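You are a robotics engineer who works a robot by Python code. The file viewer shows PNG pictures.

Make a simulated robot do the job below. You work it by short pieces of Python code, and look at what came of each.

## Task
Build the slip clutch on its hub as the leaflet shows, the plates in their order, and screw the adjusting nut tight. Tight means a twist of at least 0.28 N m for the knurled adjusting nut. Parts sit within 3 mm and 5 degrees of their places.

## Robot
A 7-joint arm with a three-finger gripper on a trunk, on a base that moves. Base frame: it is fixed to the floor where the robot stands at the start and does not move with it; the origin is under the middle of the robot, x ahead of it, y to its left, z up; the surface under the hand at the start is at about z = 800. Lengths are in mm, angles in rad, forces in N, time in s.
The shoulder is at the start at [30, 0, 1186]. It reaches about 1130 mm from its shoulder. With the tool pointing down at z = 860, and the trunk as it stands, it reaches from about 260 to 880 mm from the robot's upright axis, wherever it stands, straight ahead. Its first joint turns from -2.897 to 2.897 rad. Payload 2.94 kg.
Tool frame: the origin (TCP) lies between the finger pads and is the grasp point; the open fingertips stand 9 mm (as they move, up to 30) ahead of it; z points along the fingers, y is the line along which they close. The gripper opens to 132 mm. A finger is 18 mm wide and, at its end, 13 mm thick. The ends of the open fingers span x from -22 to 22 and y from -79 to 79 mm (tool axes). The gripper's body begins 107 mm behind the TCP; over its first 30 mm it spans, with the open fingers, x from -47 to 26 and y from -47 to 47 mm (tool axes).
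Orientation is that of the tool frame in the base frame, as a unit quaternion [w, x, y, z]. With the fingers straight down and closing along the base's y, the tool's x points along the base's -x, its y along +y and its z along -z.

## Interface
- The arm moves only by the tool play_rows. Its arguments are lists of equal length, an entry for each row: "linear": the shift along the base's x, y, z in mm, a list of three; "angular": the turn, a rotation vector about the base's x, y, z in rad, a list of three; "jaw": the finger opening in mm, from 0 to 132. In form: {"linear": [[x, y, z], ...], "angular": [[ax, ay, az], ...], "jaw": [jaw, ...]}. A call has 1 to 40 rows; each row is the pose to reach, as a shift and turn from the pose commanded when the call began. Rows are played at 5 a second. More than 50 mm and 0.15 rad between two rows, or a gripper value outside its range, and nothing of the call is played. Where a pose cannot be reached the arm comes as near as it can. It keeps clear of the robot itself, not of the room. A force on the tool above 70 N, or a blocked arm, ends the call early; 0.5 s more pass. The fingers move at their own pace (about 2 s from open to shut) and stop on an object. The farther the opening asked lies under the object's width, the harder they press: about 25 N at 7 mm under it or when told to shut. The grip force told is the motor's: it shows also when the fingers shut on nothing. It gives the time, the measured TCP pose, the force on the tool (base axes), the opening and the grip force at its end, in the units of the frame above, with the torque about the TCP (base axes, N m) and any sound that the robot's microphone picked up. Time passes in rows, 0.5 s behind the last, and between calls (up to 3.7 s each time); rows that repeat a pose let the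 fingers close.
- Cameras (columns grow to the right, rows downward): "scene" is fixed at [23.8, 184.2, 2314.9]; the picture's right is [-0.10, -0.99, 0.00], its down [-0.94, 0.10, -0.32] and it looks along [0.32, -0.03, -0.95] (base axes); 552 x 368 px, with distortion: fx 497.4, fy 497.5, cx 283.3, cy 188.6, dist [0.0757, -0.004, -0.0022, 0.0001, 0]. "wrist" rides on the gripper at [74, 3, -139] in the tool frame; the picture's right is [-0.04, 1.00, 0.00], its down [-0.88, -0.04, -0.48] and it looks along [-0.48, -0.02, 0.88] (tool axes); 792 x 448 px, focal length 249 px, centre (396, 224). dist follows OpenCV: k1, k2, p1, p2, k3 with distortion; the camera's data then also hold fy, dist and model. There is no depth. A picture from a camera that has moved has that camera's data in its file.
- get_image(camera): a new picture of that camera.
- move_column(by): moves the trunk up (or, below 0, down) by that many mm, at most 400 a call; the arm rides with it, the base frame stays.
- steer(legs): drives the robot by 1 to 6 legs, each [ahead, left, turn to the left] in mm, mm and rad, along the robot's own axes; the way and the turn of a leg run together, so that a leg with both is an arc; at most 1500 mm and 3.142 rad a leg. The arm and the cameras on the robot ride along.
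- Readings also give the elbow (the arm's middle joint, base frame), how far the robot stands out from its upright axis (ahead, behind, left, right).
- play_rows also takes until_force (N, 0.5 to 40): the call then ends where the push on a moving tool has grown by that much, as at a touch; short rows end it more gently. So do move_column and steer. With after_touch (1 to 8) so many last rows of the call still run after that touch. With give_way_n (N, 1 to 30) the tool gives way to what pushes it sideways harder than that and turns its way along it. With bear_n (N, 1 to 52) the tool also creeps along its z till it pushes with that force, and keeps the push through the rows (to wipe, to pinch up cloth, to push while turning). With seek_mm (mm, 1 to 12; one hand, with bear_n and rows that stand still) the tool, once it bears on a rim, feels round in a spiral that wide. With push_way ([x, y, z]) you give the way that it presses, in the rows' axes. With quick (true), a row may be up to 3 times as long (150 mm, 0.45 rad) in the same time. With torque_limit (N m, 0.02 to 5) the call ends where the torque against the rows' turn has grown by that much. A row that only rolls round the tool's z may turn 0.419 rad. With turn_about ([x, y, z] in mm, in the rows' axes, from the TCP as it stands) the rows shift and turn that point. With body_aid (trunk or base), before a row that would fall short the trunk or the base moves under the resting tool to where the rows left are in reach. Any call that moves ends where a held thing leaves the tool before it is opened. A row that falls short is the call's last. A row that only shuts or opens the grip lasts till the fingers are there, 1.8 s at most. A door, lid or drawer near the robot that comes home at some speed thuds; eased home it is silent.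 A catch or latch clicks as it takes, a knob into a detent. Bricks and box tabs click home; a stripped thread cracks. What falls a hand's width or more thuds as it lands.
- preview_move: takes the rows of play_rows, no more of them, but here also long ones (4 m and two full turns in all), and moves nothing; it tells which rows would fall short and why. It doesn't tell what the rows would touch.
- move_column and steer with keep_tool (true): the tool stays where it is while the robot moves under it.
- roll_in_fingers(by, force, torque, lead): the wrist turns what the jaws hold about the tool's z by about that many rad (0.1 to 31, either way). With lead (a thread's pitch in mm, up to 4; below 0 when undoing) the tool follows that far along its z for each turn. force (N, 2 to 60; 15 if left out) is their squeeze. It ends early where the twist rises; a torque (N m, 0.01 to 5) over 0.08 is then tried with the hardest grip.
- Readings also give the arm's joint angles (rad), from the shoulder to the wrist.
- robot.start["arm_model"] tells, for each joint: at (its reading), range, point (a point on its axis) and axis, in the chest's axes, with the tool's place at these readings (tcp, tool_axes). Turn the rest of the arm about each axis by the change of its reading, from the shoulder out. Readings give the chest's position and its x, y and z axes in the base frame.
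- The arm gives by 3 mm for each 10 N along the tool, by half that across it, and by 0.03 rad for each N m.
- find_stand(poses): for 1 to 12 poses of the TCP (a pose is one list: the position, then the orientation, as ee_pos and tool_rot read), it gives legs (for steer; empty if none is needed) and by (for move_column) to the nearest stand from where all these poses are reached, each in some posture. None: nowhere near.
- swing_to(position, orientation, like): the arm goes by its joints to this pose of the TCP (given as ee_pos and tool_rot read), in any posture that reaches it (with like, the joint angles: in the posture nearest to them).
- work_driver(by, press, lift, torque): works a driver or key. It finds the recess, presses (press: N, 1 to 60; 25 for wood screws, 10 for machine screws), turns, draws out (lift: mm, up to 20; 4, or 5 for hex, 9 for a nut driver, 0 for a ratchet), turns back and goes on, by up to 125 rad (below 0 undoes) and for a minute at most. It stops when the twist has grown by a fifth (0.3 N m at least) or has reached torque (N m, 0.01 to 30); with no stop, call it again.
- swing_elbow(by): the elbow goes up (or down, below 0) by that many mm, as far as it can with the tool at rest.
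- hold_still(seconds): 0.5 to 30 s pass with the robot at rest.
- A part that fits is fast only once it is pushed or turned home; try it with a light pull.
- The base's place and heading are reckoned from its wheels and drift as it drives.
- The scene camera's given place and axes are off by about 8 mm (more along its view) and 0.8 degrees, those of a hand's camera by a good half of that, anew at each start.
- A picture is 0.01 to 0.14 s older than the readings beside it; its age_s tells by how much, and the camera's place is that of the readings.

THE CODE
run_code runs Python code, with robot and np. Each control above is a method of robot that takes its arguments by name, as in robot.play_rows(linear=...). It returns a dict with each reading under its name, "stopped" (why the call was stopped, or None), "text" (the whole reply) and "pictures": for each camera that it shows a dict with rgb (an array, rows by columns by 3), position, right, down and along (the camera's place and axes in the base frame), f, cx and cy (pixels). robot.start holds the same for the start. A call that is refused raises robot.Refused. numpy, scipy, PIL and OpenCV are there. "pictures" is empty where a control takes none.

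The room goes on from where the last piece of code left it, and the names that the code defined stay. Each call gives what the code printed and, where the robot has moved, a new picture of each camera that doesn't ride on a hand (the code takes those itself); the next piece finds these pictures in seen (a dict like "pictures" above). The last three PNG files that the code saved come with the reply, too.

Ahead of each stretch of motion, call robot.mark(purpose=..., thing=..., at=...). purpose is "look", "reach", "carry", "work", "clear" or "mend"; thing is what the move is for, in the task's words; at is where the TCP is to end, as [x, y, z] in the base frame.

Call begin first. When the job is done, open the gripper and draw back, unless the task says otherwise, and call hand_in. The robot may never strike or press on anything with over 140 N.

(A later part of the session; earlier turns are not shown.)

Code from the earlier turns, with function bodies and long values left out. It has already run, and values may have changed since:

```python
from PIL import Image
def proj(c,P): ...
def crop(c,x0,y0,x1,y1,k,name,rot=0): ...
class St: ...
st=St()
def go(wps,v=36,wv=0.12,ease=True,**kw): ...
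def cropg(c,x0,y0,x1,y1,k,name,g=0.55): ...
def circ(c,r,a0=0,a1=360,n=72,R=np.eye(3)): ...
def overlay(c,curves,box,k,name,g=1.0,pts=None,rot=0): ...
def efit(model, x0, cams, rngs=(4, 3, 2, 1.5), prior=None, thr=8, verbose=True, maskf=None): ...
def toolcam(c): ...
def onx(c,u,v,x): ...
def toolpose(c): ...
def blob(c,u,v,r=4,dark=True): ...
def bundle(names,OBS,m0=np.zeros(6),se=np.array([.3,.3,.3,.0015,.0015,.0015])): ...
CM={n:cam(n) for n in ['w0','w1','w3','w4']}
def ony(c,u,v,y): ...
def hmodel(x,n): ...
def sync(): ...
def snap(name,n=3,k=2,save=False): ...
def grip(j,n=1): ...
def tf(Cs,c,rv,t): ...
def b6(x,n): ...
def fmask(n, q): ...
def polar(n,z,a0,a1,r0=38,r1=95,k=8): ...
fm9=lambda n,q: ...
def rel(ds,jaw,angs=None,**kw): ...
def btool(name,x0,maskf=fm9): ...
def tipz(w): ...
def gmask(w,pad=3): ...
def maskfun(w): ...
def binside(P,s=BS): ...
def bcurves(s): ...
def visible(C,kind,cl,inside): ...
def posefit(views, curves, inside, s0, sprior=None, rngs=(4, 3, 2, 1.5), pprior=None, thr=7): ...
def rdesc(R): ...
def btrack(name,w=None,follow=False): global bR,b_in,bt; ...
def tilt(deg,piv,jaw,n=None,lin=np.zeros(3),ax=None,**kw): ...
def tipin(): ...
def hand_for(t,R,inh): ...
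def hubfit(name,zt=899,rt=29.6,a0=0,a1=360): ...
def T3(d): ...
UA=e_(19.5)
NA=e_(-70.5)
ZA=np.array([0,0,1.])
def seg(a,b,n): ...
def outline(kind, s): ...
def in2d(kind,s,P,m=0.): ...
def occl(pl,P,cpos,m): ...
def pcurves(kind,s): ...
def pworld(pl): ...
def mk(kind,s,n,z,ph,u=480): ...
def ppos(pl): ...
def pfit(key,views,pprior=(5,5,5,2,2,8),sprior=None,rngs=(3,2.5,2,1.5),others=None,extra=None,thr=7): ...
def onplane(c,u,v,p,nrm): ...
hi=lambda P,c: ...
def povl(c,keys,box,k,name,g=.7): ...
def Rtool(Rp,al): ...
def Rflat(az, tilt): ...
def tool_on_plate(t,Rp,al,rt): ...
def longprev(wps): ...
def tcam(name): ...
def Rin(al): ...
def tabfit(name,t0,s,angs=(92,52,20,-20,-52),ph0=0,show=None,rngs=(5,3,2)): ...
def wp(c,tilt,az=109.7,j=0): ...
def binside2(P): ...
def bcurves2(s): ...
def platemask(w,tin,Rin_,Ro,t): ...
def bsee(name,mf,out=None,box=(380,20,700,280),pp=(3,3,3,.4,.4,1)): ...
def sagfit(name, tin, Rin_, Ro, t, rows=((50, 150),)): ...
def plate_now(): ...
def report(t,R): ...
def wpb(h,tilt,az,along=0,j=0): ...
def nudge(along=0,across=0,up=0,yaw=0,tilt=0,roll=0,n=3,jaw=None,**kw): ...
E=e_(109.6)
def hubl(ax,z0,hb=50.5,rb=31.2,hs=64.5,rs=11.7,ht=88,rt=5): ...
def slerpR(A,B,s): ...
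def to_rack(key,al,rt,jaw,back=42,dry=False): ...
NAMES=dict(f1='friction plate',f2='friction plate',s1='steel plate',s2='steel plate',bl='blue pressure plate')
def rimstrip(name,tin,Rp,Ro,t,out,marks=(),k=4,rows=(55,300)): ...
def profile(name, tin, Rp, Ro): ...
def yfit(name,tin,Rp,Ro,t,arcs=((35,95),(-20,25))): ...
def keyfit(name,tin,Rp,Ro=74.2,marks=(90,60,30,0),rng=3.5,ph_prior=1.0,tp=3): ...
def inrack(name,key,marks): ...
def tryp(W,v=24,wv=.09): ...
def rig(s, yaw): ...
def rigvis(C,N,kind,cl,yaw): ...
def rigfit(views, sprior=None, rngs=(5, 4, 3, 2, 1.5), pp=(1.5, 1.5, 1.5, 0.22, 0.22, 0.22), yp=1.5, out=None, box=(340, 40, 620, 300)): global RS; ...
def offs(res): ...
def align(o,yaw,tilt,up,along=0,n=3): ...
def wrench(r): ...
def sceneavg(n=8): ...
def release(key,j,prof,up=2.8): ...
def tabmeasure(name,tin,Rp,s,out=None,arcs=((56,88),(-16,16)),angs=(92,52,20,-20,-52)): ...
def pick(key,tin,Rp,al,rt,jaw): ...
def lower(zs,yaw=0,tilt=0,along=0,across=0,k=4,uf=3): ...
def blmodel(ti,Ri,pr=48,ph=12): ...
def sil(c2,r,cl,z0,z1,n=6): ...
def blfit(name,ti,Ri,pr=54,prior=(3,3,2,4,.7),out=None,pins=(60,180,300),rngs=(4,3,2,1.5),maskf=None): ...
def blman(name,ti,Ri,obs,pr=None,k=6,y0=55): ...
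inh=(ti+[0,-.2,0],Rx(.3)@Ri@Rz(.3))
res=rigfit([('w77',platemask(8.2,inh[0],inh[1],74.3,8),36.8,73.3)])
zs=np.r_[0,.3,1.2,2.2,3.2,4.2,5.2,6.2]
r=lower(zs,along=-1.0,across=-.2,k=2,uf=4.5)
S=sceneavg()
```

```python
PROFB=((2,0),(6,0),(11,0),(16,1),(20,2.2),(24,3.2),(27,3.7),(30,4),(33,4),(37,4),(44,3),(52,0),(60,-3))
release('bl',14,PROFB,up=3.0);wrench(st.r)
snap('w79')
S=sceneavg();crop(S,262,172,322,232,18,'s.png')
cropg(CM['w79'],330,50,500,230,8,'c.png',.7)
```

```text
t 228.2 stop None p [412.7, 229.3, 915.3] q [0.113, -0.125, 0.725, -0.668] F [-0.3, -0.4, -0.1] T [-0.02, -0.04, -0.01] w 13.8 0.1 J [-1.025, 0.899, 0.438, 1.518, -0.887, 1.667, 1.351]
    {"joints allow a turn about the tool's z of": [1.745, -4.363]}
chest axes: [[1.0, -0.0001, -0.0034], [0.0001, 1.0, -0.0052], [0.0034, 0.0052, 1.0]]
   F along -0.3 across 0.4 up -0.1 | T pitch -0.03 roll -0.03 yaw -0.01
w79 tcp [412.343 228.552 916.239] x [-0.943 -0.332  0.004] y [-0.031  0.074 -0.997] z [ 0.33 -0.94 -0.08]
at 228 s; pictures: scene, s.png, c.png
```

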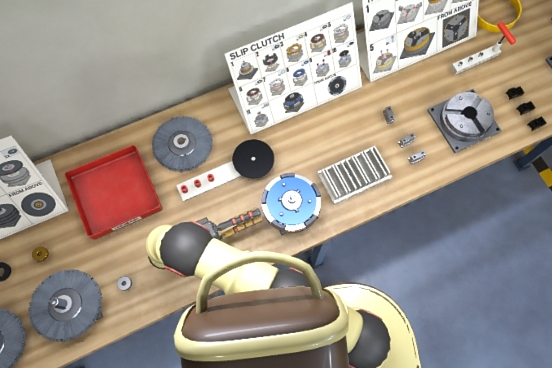

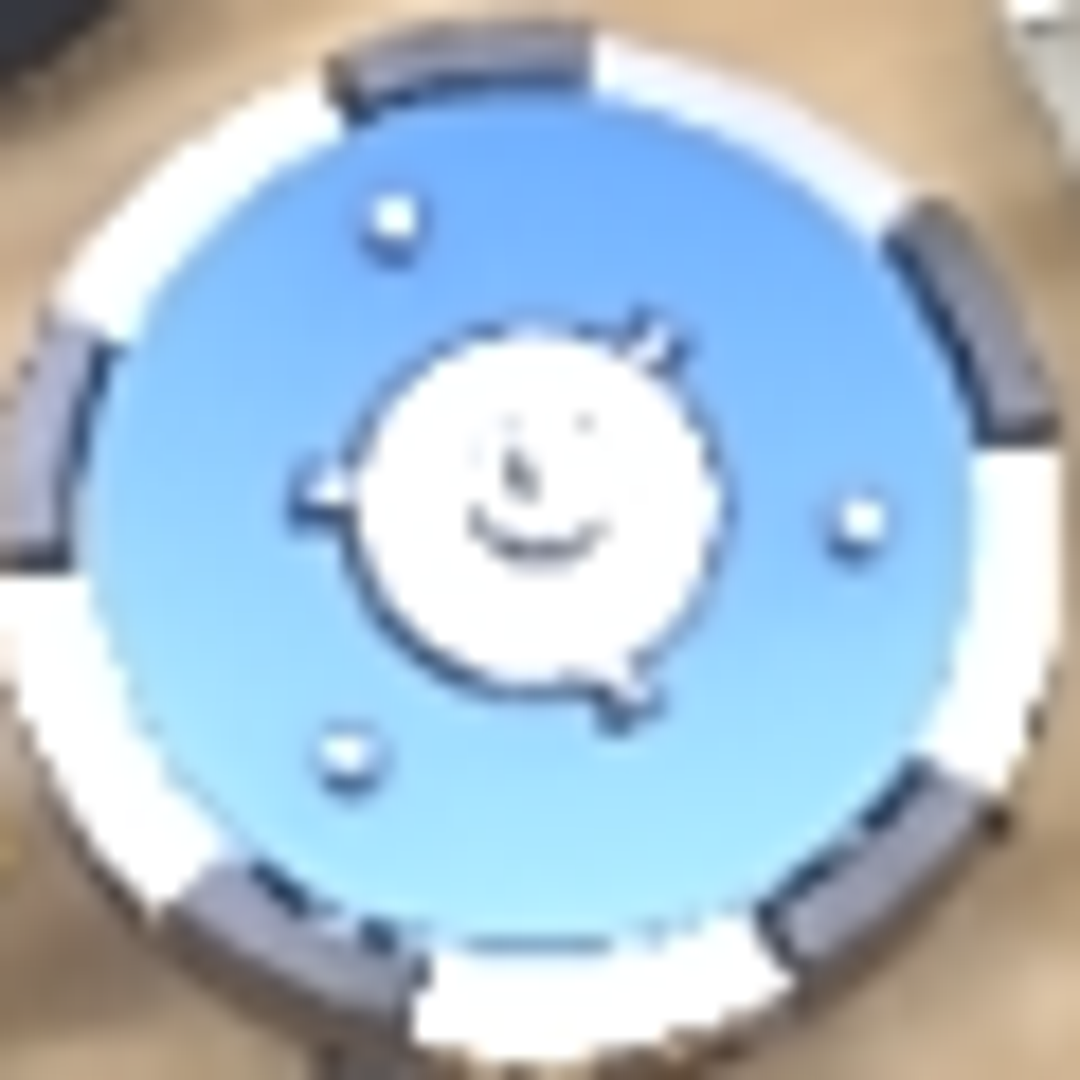

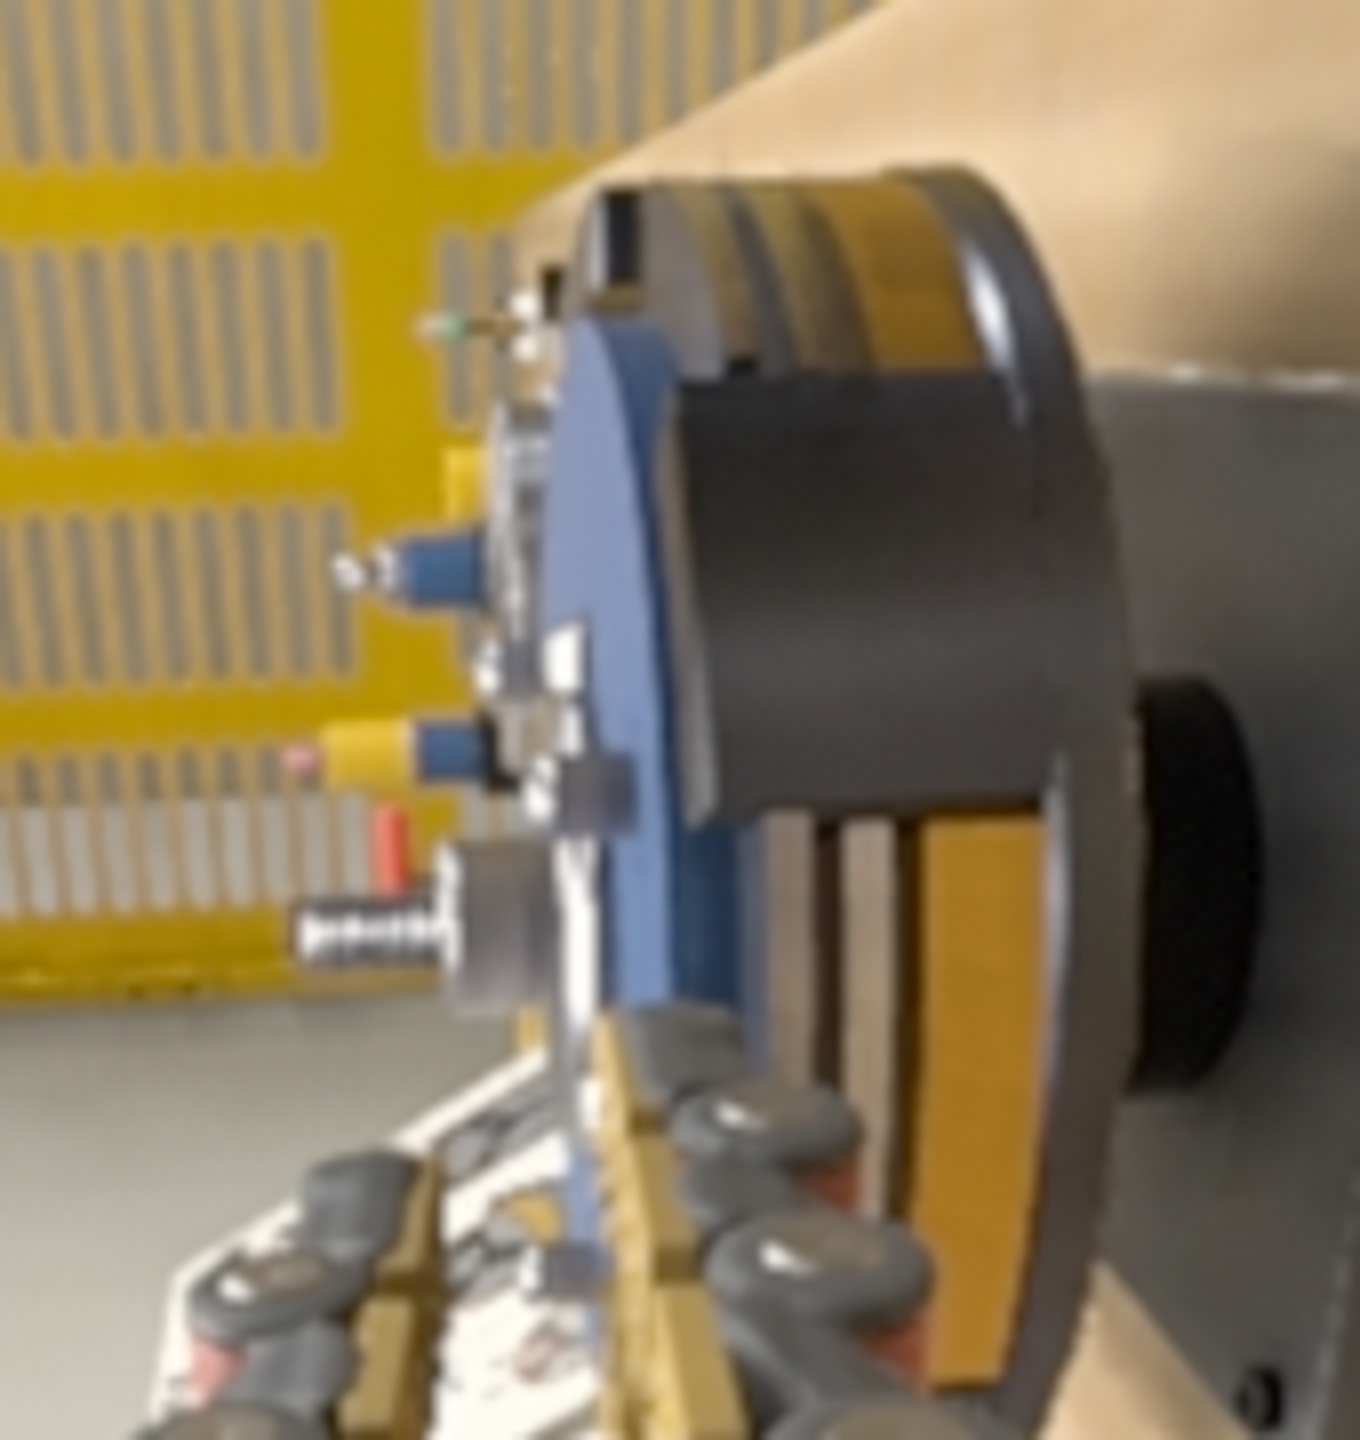

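```python
SP=[np.array([581,347,820.]),np.array([566,390,820.]),np.array([551,434,820.])];DK=np.array([631,207,822.])
LF=UA*835+NA*245+ZA*935
best=[]
for n,c in CM.items():
    o=[]
    for P in (SP[1],DK,LF):
        d=P-c['position'];u=proj(c,P[None])[0]
        o.append((round(np.linalg.norm(d)),round(np.degrees(np.arcsin(-d[2]/np.linalg.norm(d)))),tuple(np.round(u).astype(int))) if d@c['along']>0 and 0<u[0]<792 and 0<u[1]<380 else None)
    print(n,o)
```

```text
w0 [(613, 61, (np.int64(492), np.int64(193))), (602, 62, (np.int64(412), np.int64(221))), (679, 38, (np.int64(350), np.int64(329)))]
w1 [(543, 44, (np.int64(613), np.int64(169))), (451, 56, (np.int64(491), np.int64(183))), (472, 34, (np.int64(369), np.int64(313)))]
w3 [(419, 50, (np.int64(538), np.int64(216))), (400, 53, (np.int64(413), np.int64(256))), None]
w4 [(365, 38, (np.int64(335), np.int64(327))), (477, 28, (np.int64(205), np.int64(352))), None]
w5 [(327, 31, (np.int64(323), np.int64(369))), None, None]
w6 [(342, 34, (np.int64(329), np.int64(350))), (457, 25, (np.int64(183), np.int64(378))), None]
w7 [(329, 31, (np.int64(322), np.int64(368))), None, None]
w8 [(326, 37, (np.int64(294), np.int64(321))), (388, 30, (np.int64(97), np.int64(272))), None]
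w9 [(301, 31, (np.int64(279), np.int64(354))), (368, 25, (np.int64(45), np.int64(302))), None]
w10 [(313, 35, (np.int64(288), np.int64(335))), (378, 28, (np.int64(76), np.int64(283))), None]
w11 [(312, 34, (np.int64(289), np.int64(338))), (376, 27, (np.int64(76), np.int64(287))), None]
w12 [(303, 31, (np.int64(283), np.int64(354))), (368, 25, (np.int64(52), np.int64(303))), None]
w13 [(303, 31, (np.int64(281), np.int64(354))), (368, 25, (np.int64(49), np.int64(303))), None]
w14 [(303, 31, (np.int64(282), np.int64(354))), (369, 25, (np.int64(49), np.int64(303))), None]
w15 [(306, 31, (np.int64(284), np.int64(351))), (371, 25, (np.int64(58), np.int64(300))), None]
w16 [(317, 31, (np.int64(398), np.int64(367))), None, None]
w17 [(311, 30, (np.int64(400), np.int64(375))), None, None]
w18 [(315, 31, (np.int64(401), np.int64(367))), (409, 23, (np.int64(253), np.int64(373))), None]
w19 [(318, 31, (np.int64(402), np.int64(362))), (419, 23, (np.int64(263), np.int64(356))), None]
w20 [(318, 31, (np.int64(401), np.int64(360))), (420, 23, (np.int64(265), np.int64(351))), None]
w21 [(325, 32, (np.int64(404), np.int64(352))), (428, 24, (np.int64(275), np.int64(341))), None]
w22 [(325, 32, (np.int64(404), np.int64(352))), (428, 24, (np.int64(275), np.int64(341))), None]
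w23 [(325, 32, (np.int64(404), np.int64(352))), (428, 24, (np.int64(275), np.int64(341))), None]
w24 [(417, 48, (np.int64(728), np.int64(186))), (388, 52, (np.int64(531), np.int64(260))), None]
w25 [None, (335, 45, (np.int64(548), np.int64(299))), None]
w26 [None, (326, 43, (np.int64(549), np.int64(308))), None]
w27 [None, (318, 41, (np.int64(545), np.int64(311))), None]
w28 [(485, 43, (np.int64(584), np.int64(242))), (427, 50, (np.int64(458), np.int64(264))), None]
w29 [(627, 35, (np.int64(662), np.int64(249))), (506, 44, (np.int64(548), np.int64(253))), None]
w30 [(594, 30, (np.int64(696), np.int64(274))), (464, 39, (np.int64(568), np.int64(278))), None]
w31 [(594, 29, (np.int64(696), np.int64(273))), (464, 39, (np.int64(568), np.int64(278))), None]
w32 [(656, 38, (np.int64(635), np.int64(234))), (541, 48, (np.int64(533), np.int64(238))), (518, 34, (np.int64(416), np.int64(352)))]
w33 [None, (406, 42, (np.int64(548), np.int64(313))), (595, 15, (np.int64(402), np.int64(309)))]
w34 [None, (351, 20, (np.int64(483), np.int64(341))), (606, 1, (np.int64(384), np.int64(306)))]
w35 [None, (342, 18, (np.int64(477), np.int64(350))), (602, -1, (np.int64(380), np.int64(312)))]
w36 [None, (346, 18, (np.int64(475), np.int64(344))), (605, 0, (np.int64(379), np.int64(308)))]
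w37 [None, (339, 14, (np.int64(454), np.int64(345))), (606, -3, (np.int64(368), np.int64(308)))]
w38 [None, (339, 15, (np.int64(456), np.int64(345))), (606, -3, (np.int64(369), np.int64(307)))]
w39 [None, (375, 13, (np.int64(439), np.int64(306))), (649, -3, (np.int64(367), np.int64(289)))]
w40 [(594, 28, (np.int64(608), np.int64(216))), (493, 34, (np.int64(500), np.int64(220))), (562, 17, (np.int64(381), np.int64(315)))]
w41 [(604, 32, (np.int64(604), np.int64(190))), (506, 39, (np.int64(498), np.int64(194))), (560, 22, (np.int64(382), np.int64(290)))]
w42 [(604, 32, (np.int64(604), np.int64(190))), (506, 39, (np.int64(498), np.int64(194))), (560, 22, (np.int64(382), np.int64(290)))]
w43 [(584, 27, (np.int64(613), np.int64(221))), (483, 34, (np.int64(503), np.int64(224))), (555, 16, (np.int64(379), np.int64(319)))]
w44 [(559, 25, (np.int64(632), np.int64(231))), (451, 31, (np.int64(512), np.int64(236))), (529, 13, (np.int64(379), np.int64(338)))]
w45 [(561, 25, (np.int64(630), np.int64(229))), (454, 32, (np.int64(511), np.int64(233))), (530, 14, (np.int64(379), np.int64(336)))]
w46 [(581, 29, (np.int64(614), np.int64(209))), (479, 36, (np.int64(503), np.int64(213))), (543, 18, (np.int64(379), np.int64(312)))]
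w47 [None, (349, 21, (np.int64(485), np.int64(346))), (603, 1, (np.int64(383), np.int64(311)))]
w48 [None, (347, 19, (np.int64(480), np.int64(345))), (605, 0, (np.int64(383), np.int64(307)))]
w49 [None, (340, 16, (np.int64(467), np.int64(349))), (604, -2, (np.int64(376), np.int64(309)))]
w50 [None, (341, 16, (np.int64(469), np.int64(348))), (604, -2, (np.int64(378), np.int64(309)))]
w51 [None, (343, 16, (np.int64(470), np.int64(348))), (606, -2, (np.int64(379), np.int64(309)))]
w52 [None, (345, 17, (np.int64(469), np.int64(346))), (608, -1, (np.int64(378), np.int64(308)))]
w53 [None, (339, 14, (np.int64(455), np.int64(347))), (607, -3, (np.int64(370), np.int64(308)))]
w54 [None, (377, 14, (np.int64(446), np.int64(308))), (650, -2, (np.int64(372), np.int64(290)))]
w55 [(650, 33, (np.int64(685), np.int64(252))), (521, 42, (np.int64(570), np.int64(256))), None]
w56 [(654, 33, (np.int64(680), np.int64(247))), (526, 43, (np.int64(567), np.int64(251))), (497, 29, (np.int64(439), np.int64(378)))]
w57 [(654, 33, (np.int64(680), np.int64(247))), (526, 43, (np.int64(567), np.int64(251))), (497, 29, (np.int64(439), np.int64(378)))]
w58 [None, (360, 20, (np.int64(479), np.int64(329))), (618, 1, (np.int64(384), np.int64(301)))]
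w59 [None, (347, 14, (np.int64(457), np.int64(336))), (616, -3, (np.int64(374), np.int64(305)))]
w60 [None, (386, 14, (np.int64(446), np.int64(300))), (660, -2, (np.int64(373), np.int64(287)))]
w61 [(611, 26, (np.int64(635), np.int64(218))), (500, 32, (np.int64(524), np.int64(222))), (555, 16, (np.int64(399), np.int64(317)))]
w62 [(606, 28, (np.int64(632), np.int64(205))), (495, 35, (np.int64(521), np.int64(210))), (543, 18, (np.int64(396), np.int64(309)))]
w63 [None, (348, 20, (np.int64(485), np.int64(342))), (605, 1, (np.int64(386), np.int64(306)))]
w64 [None, (346, 19, (np.int64(480), np.int64(345))), (606, 0, (np.int64(384), np.int64(308)))]
w65 [None, (340, 15, (np.int64(463), np.int64(347))), (606, -2, (np.int64(374), np.int64(309)))]
w66 [None, (377, 15, (np.int64(453), np.int64(310))), (648, -2, (np.int64(376), np.int64(293)))]
w67 [(676, 31, (np.int64(703), np.int64(249))), (541, 40, (np.int64(589), np.int64(253))), None]
w68 [(681, 32, (np.int64(699), np.int64(250))), (547, 41, (np.int64(587), np.int64(253))), (504, 29, (np.int64(459), np.int64(378)))]
w69 [None, (360, 20, (np.int64(479), np.int64(327))), (618, 1, (np.int64(384), np.int64(299)))]
w70 [None, (356, 19, (np.int64(477), np.int64(334))), (617, 0, (np.int64(384), np.int64(305)))]
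w71 [None, (350, 16, (np.int64(465), np.int64(335))), (617, -2, (np.int64(378), np.int64(305)))]
w72 [None, (389, 15, (np.int64(451), np.int64(300))), (660, -1, (np.int64(376), np.int64(287)))]
w73 [None, (366, 16, (np.int64(460), np.int64(319))), (634, -1, (np.int64(378), np.int64(297)))]
w74 [None, (499, 41, (np.int64(687), np.int64(315))), None]
w75 [None, (508, 41, (np.int64(676), np.int64(331))), None]
w76 [None, (349, 20, (np.int64(494), np.int64(348))), (604, 1, (np.int64(392), np.int64(309)))]
w77 [None, (341, 17, (np.int64(477), np.int64(351))), (603, -1, (np.int64(383), np.int64(310)))]
w78 [None, (340, 17, (np.int64(473), np.int64(351))), (603, -2, (np.int64(380), np.int64(311)))]
w79 [None, (376, 16, (np.int64(462), np.int64(312))), (645, -1, (np.int64(382), np.int64(293)))]
at 228 s; pictures: none, as the robot has not moved
```

```python
def around(n,P,w,h,k,g=.7,rot=0):
    u=proj(CM[n],np.array(P,float)[None])[0].astype(int)
    im=Image.fromarray((255*(CM[n]['rgb']/255.)**g).astype(np.uint8)).crop((u[0]-w,u[1]-h,u[0]+w,u[1]+h)).resize((2*w*k,2*h*k),Image.BICUBIC)
    return np.array(im.rotate(rot) if rot else im)
Image.fromarray(np.vstack([np.hstack([around(n,SP[1],45,45,8,rot=180) for n in ns]) for ns in (('w8','w10'),('w3','w4'))])).save('a.png')
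Image.fromarray(np.vstack([np.hstack([around(n,DK,75,60,5,g=.45,rot=180) for n in ns]) for ns in (('w8','w3'),('w9','w45'))])).save('b.png')
crop(CM['w1'],270,250,480,400,7,'c.png',180)
```

```text
at 228 s; pictures: a.png, b.png, c.png
```

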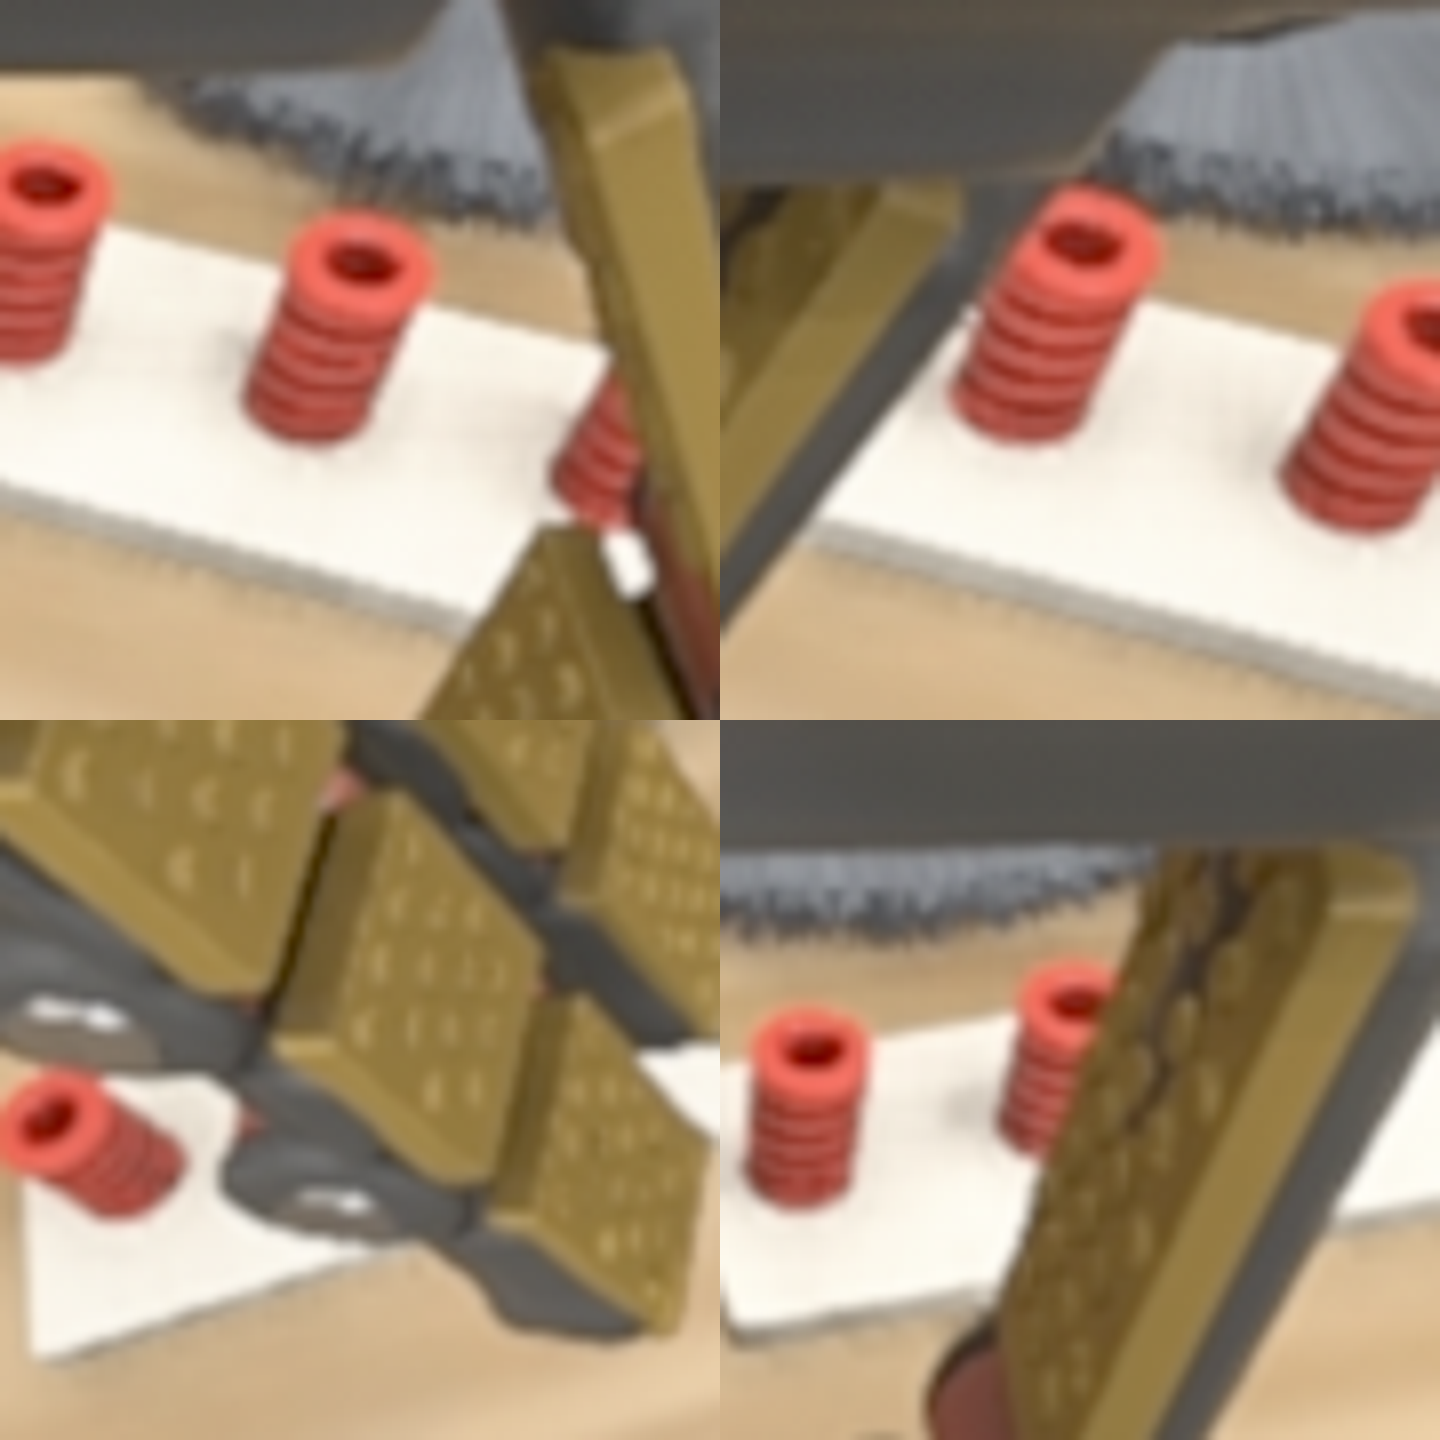

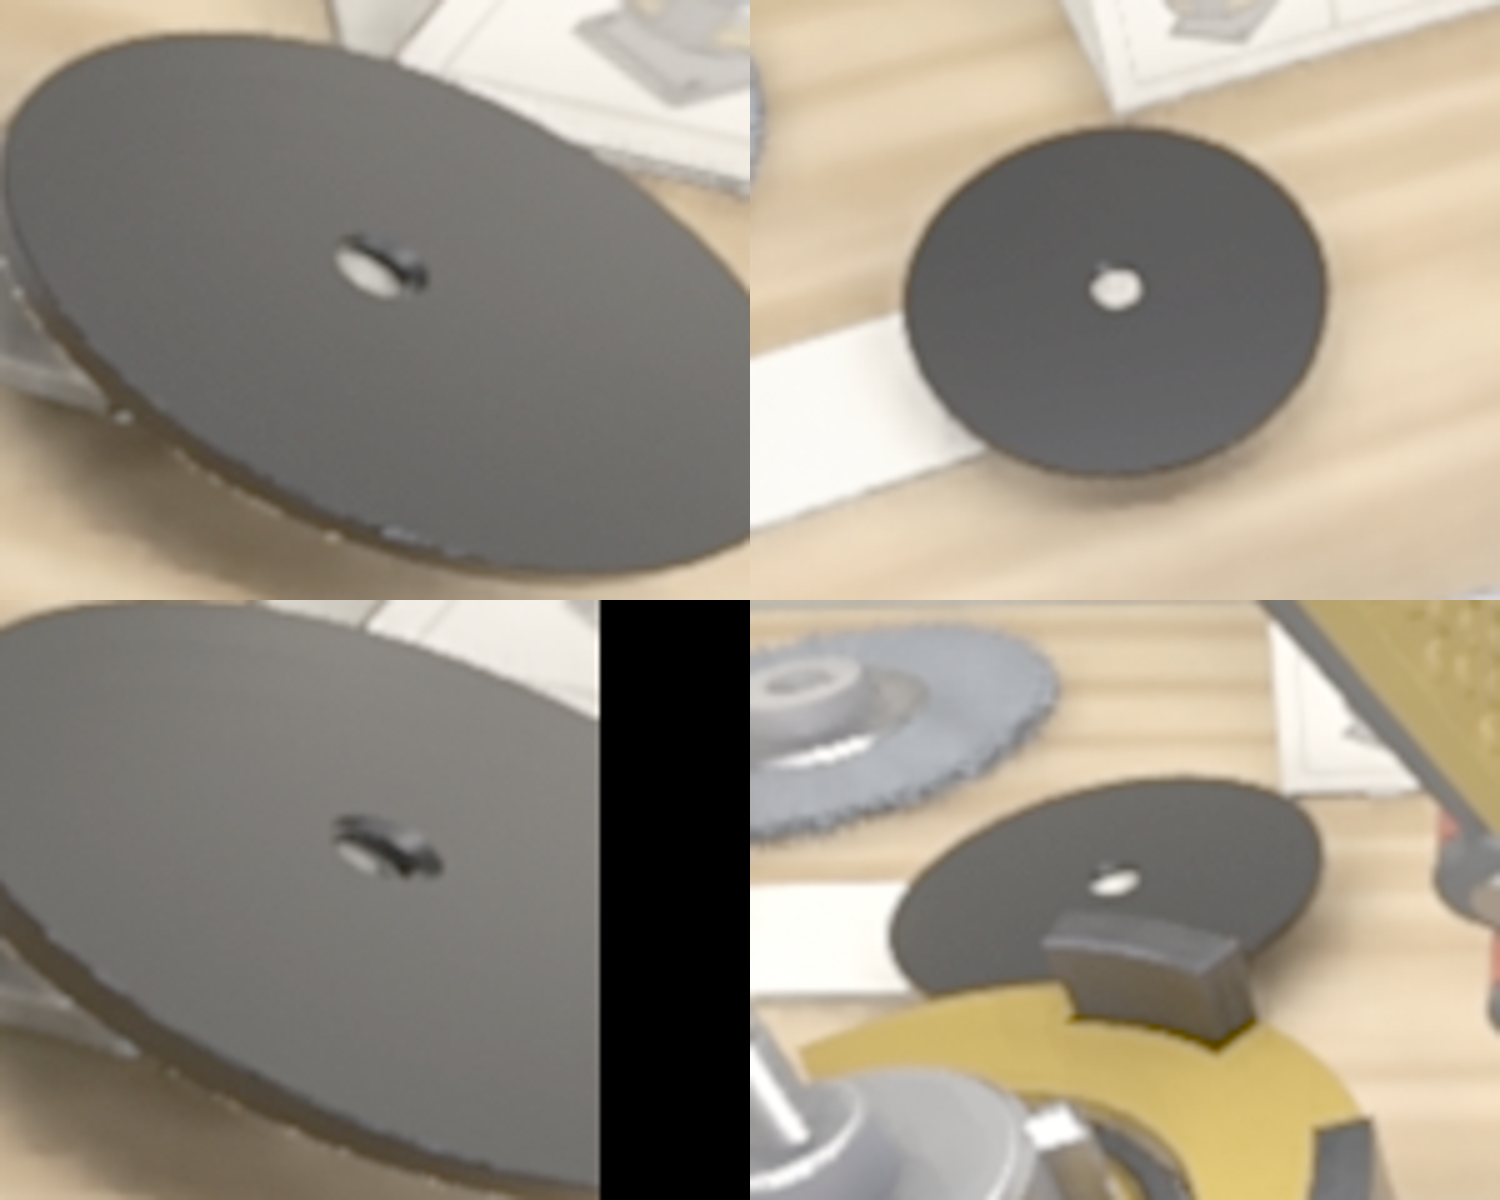

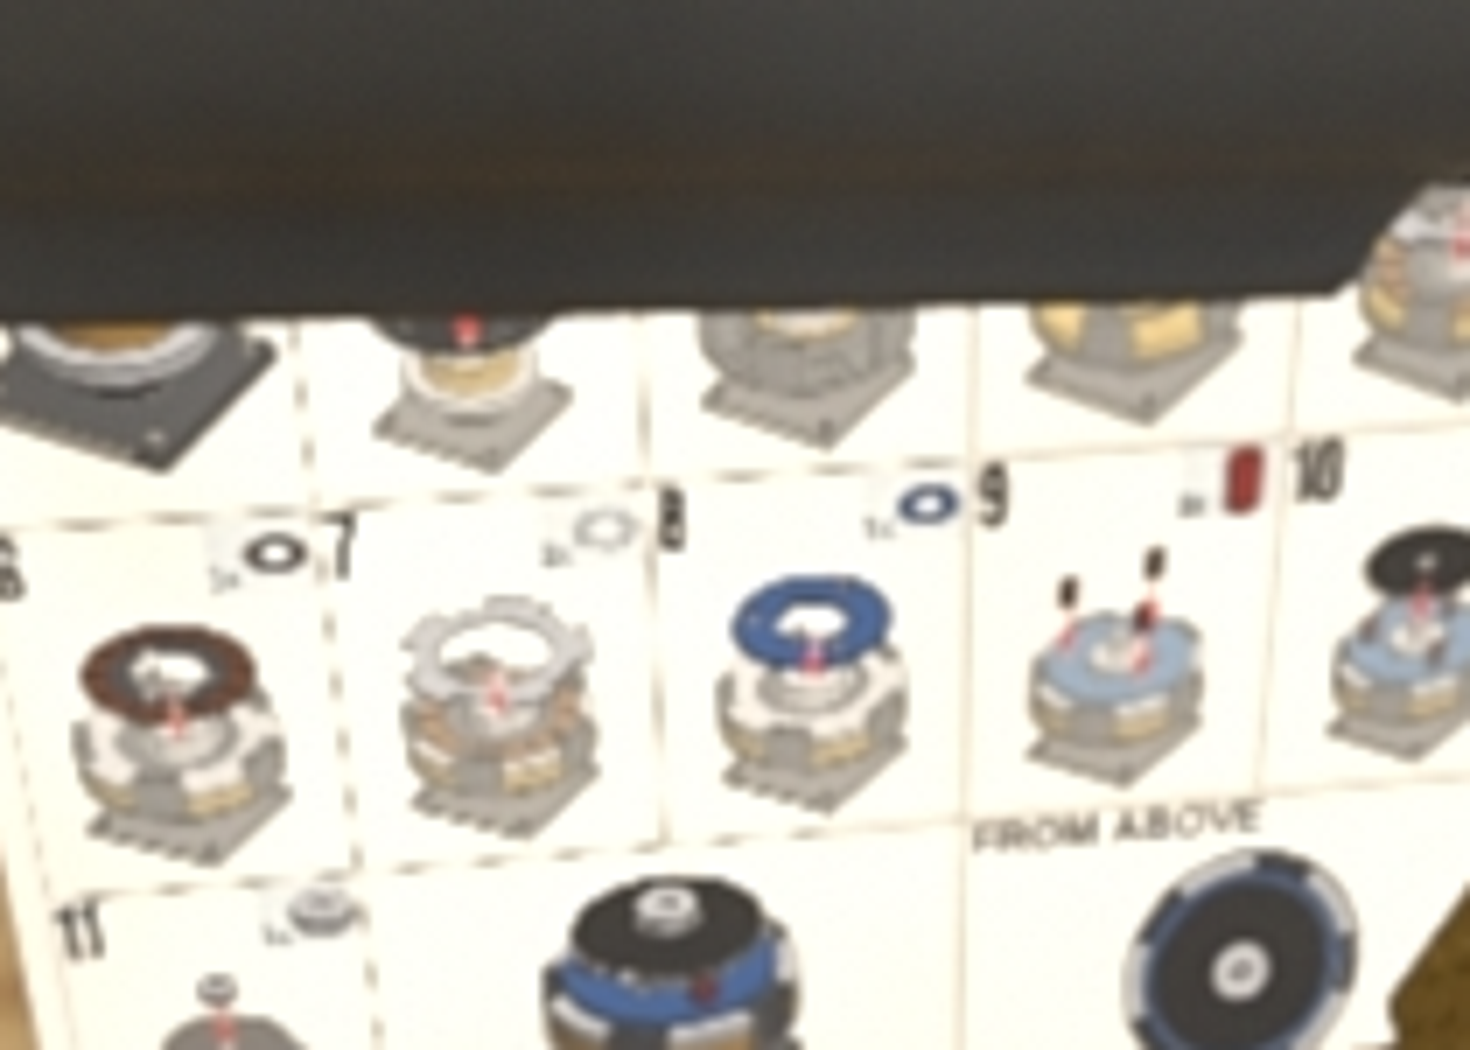

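```python
def redmask(c): 
    a=c['rgb'].astype(float);return (a[...,0]>1.9*a[...,1])&(a[...,0]>70)
def cylsil(b,r,h,c,n=10):
    cl=c['position']-b;d=cl[:2];a=np.degrees(np.arctan2(d[1],d[0]));be=np.degrees(np.arccos(min(1,r/np.linalg.norm(d))))
    L=[b+C for C in sil(np.zeros(3),r,cl,3,h-3,n)]
    L.append(circ(b+[0,0,h],r,a+be+8,a+360-be-8,18));L.append(circ(b,r,a-be+15,a+be-15,14));return L
vs={'w8':(1,2),'w10':(0,1),'w4':(2,),'w57':(0,1,2),'w28':(0,1,2),'w1':(0,1,2),'w0':(0,1,2),'w45':(0,1,2),'w24':(0,1,2),'w32':(0,1,2)}
def smodel(x,n):
    L=[]
    for i in vs[n]:
        b=np.r_[x[2*i:2*i+2],x[6]];L+=cylsil(b,x[8],x[7],CM[n])
    return L
x0=[581,347,566,390,551,434,805,26,9.3]
xs=efit(smodel,x0,{n:CM[n] for n in vs},rngs=(4,3,2.5,2),prior=[5]*6+[3,4,1.5],thr=25)
ims=[]
for n in ['w8','w10','w4','w57','w28','w1']:
    u=proj(CM[n],SP[1][None])[0].astype(int);ims.append(np.array(overlay(CM[n],smodel(xs,n),(u[0]-50,u[1]-35,u[0]+50,u[1]+35),7,None)))
Image.fromarray(np.vstack([np.hstack(ims[i:i+2]) for i in(0,2,4)])).save('a.png')
for i in range(3): print(xs[2*i:2*i+2]@UA[:2],xs[2*i:2*i+2]@NA[:2])
```

```text
fit [583.072 350.889 568.115 394.011 552.488 434.38  807.201  21.654   9.331] n 1124 med 0.35 sd [0.08  0.111 0.072 0.094 0.076 0.107 0.101 0.14  0.033]
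666.7572651658932 -136.1292729548337
667.052025331982 -181.7706586225769
665.7970105170428 -225.04066358435432
at 228 s; pictures: a.png
```

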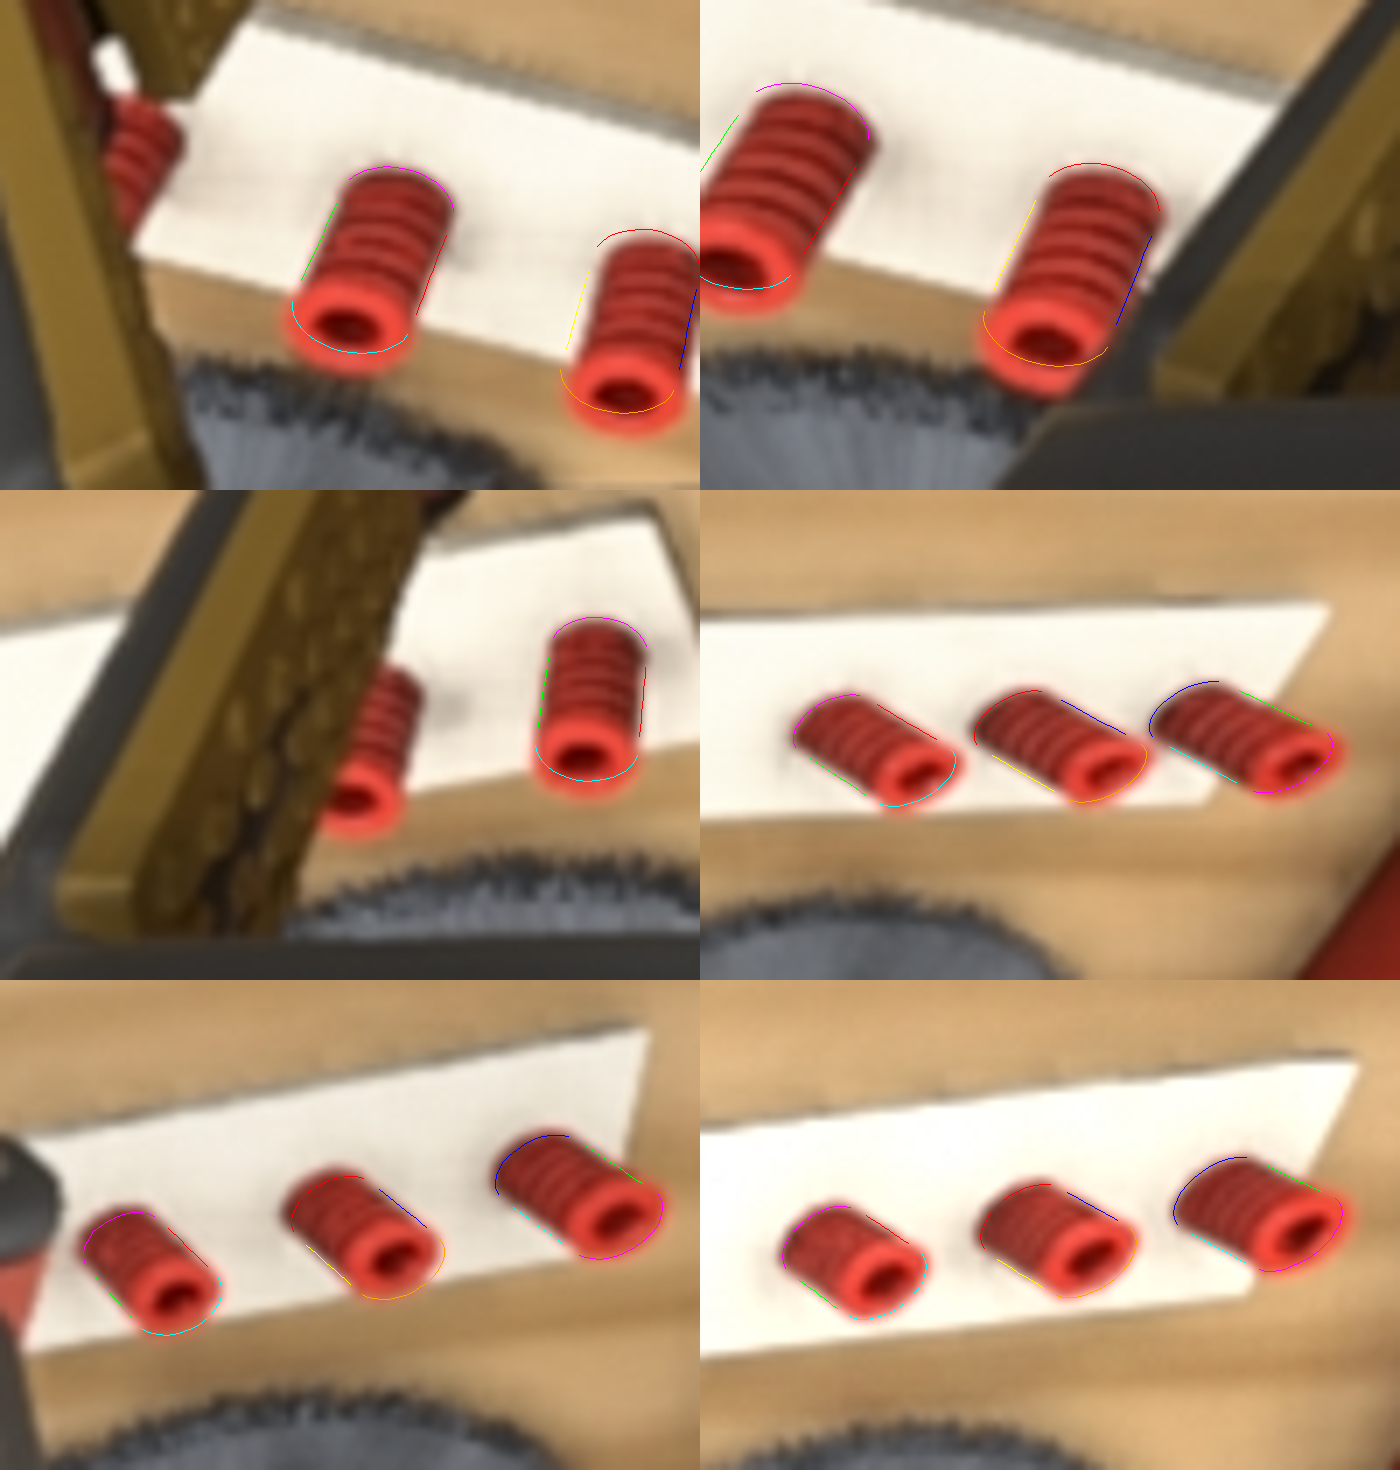

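```python
def redcam(c):
    a=c['rgb'].astype(float);v=np.clip((a[...,1]-.5*a[...,0]+10)*2.5,0,255)   # low on red things, high elsewhere
    d={k:v_ for k,v_ in c.items() if k!='_f'};d['rgb']=np.repeat(v[...,None],3,2).astype(np.uint8);return d
RC={n:redcam(CM[n]) for n in vs}
x0=[583,350,568,393,552.5,435,806,26,9.3]
xs=efit(smodel,x0,RC,rngs=(4,3,2.5,2),prior=[5]*6+[3,4,1.5],thr=12)
ims=[]
for n in ['w8','w10','w4','w57','w28','w1']:
    u=proj(CM[n],SP[1][None])[0].astype(int);ims.append(np.array(overlay(CM[n],smodel(xs,n),(u[0]-50,u[1]-35,u[0]+50,u[1]+35),7,None)))
Image.fromarray(np.vstack([np.hstack(ims[i:i+2]) for i in(0,2,4)])).save('a.png')
for i in range(3): print(xs[2*i:2*i+2]@UA[:2],xs[2*i:2*i+2]@NA[:2])
```

```text
fit [582.371 349.401 567.345 391.911 552.398 434.437 807.689  24.13    9.043] n 1198 med 0.35 sd [0.072 0.101 0.072 0.118 0.073 0.135 0.106 0.13  0.037]
665.5994932634163 -134.96002401631205
665.6253778965731 -180.04828642630406
665.7310997049541 -225.12427436119046
at 228 s; pictures: a.png
```

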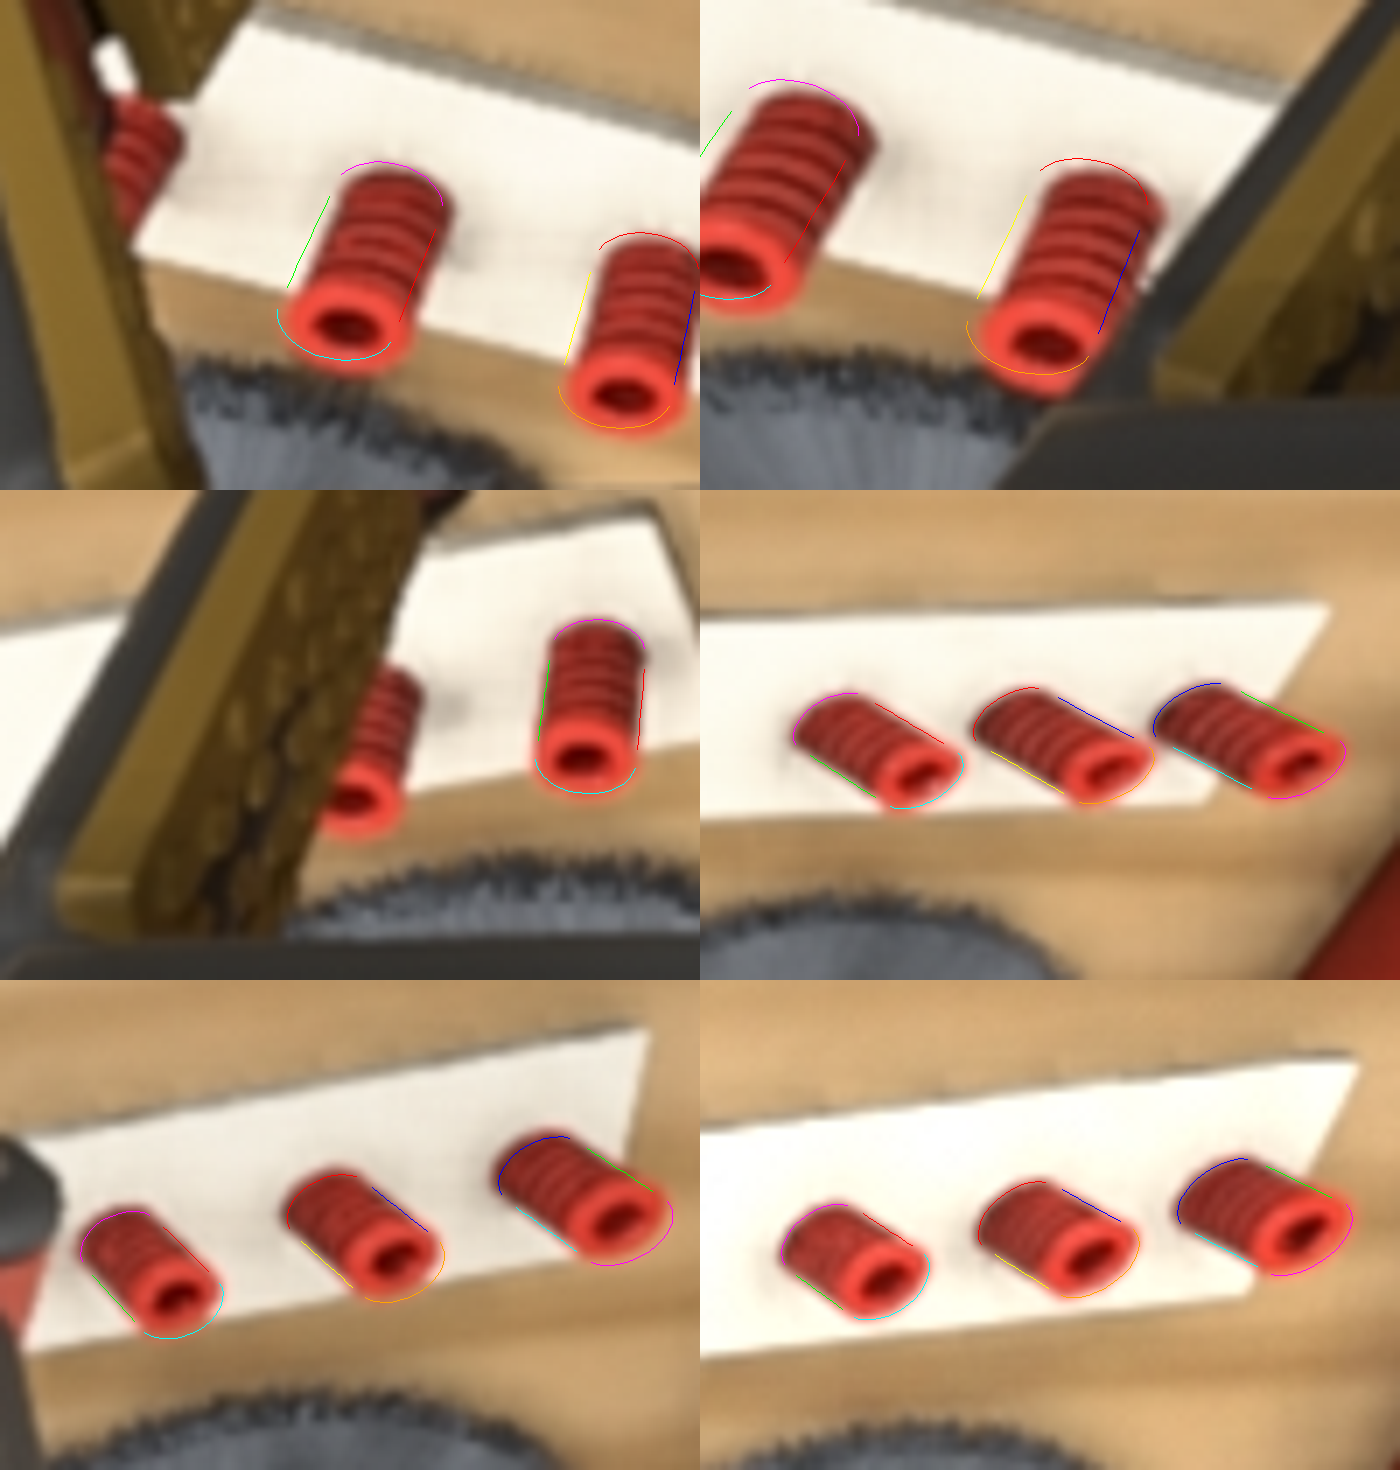

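```python
RT=np.array([-UA,-NA,-ZA]).T;print(RT,np.linalg.det(RT))
SPR=[np.r_[(UA*665.6+NA*n)[:2],807.2] for n in(-135,-180,-225)]
NAMES['sp']='spring'
pre=SPR[0]+[0,0,24.5+20+29.5]
w=[(st.p+E*12+UA*12+[0,0,22],slerpR(st.R,RT,.1),30),([525,322,945],slerpR(st.R,RT,.68),30),(pre+[0,0,22],slerpR(st.R,RT,.97),30),(pre,RT,30)]
n,tx=tryp(w,38,.12);print(n,tx,pre);assert 'every' in tx
robot.mark(purpose='reach',thing='spring',at=(SPR[0]+[0,0,40]).round().tolist())
go(w,v=38,wv=.12)
snap('w80',save=True)
```

```text
[[-0.943 -0.334 -0.   ]
 [-0.334  0.943 -0.   ]
 [-0.    -0.    -1.   ]] 1.0
15 every row is in reach [582.358 349.438 881.2  ]
t 231.6 stop None p [584.1, 351.6, 881.8] q [0.002, -0.167, 0.986, 0.0] F [-0.5, -0.3, 0.1] T [0.01, 0.0, -0.02] w 29.8 0.1 J [-0.565, 0.667, 0.311, 1.459, 0.0, 0.695, 0.232]
    {"joints allow a turn about the tool's z of": [2.793, -3.142]}
w80 tcp [582.61  351.424 880.949] x [-0.945 -0.327 -0.003] y [-0.327  0.945 -0.001] z [ 0.004 -0.    -1.   ]
at 232 s; pictures: scene, w80.png
```

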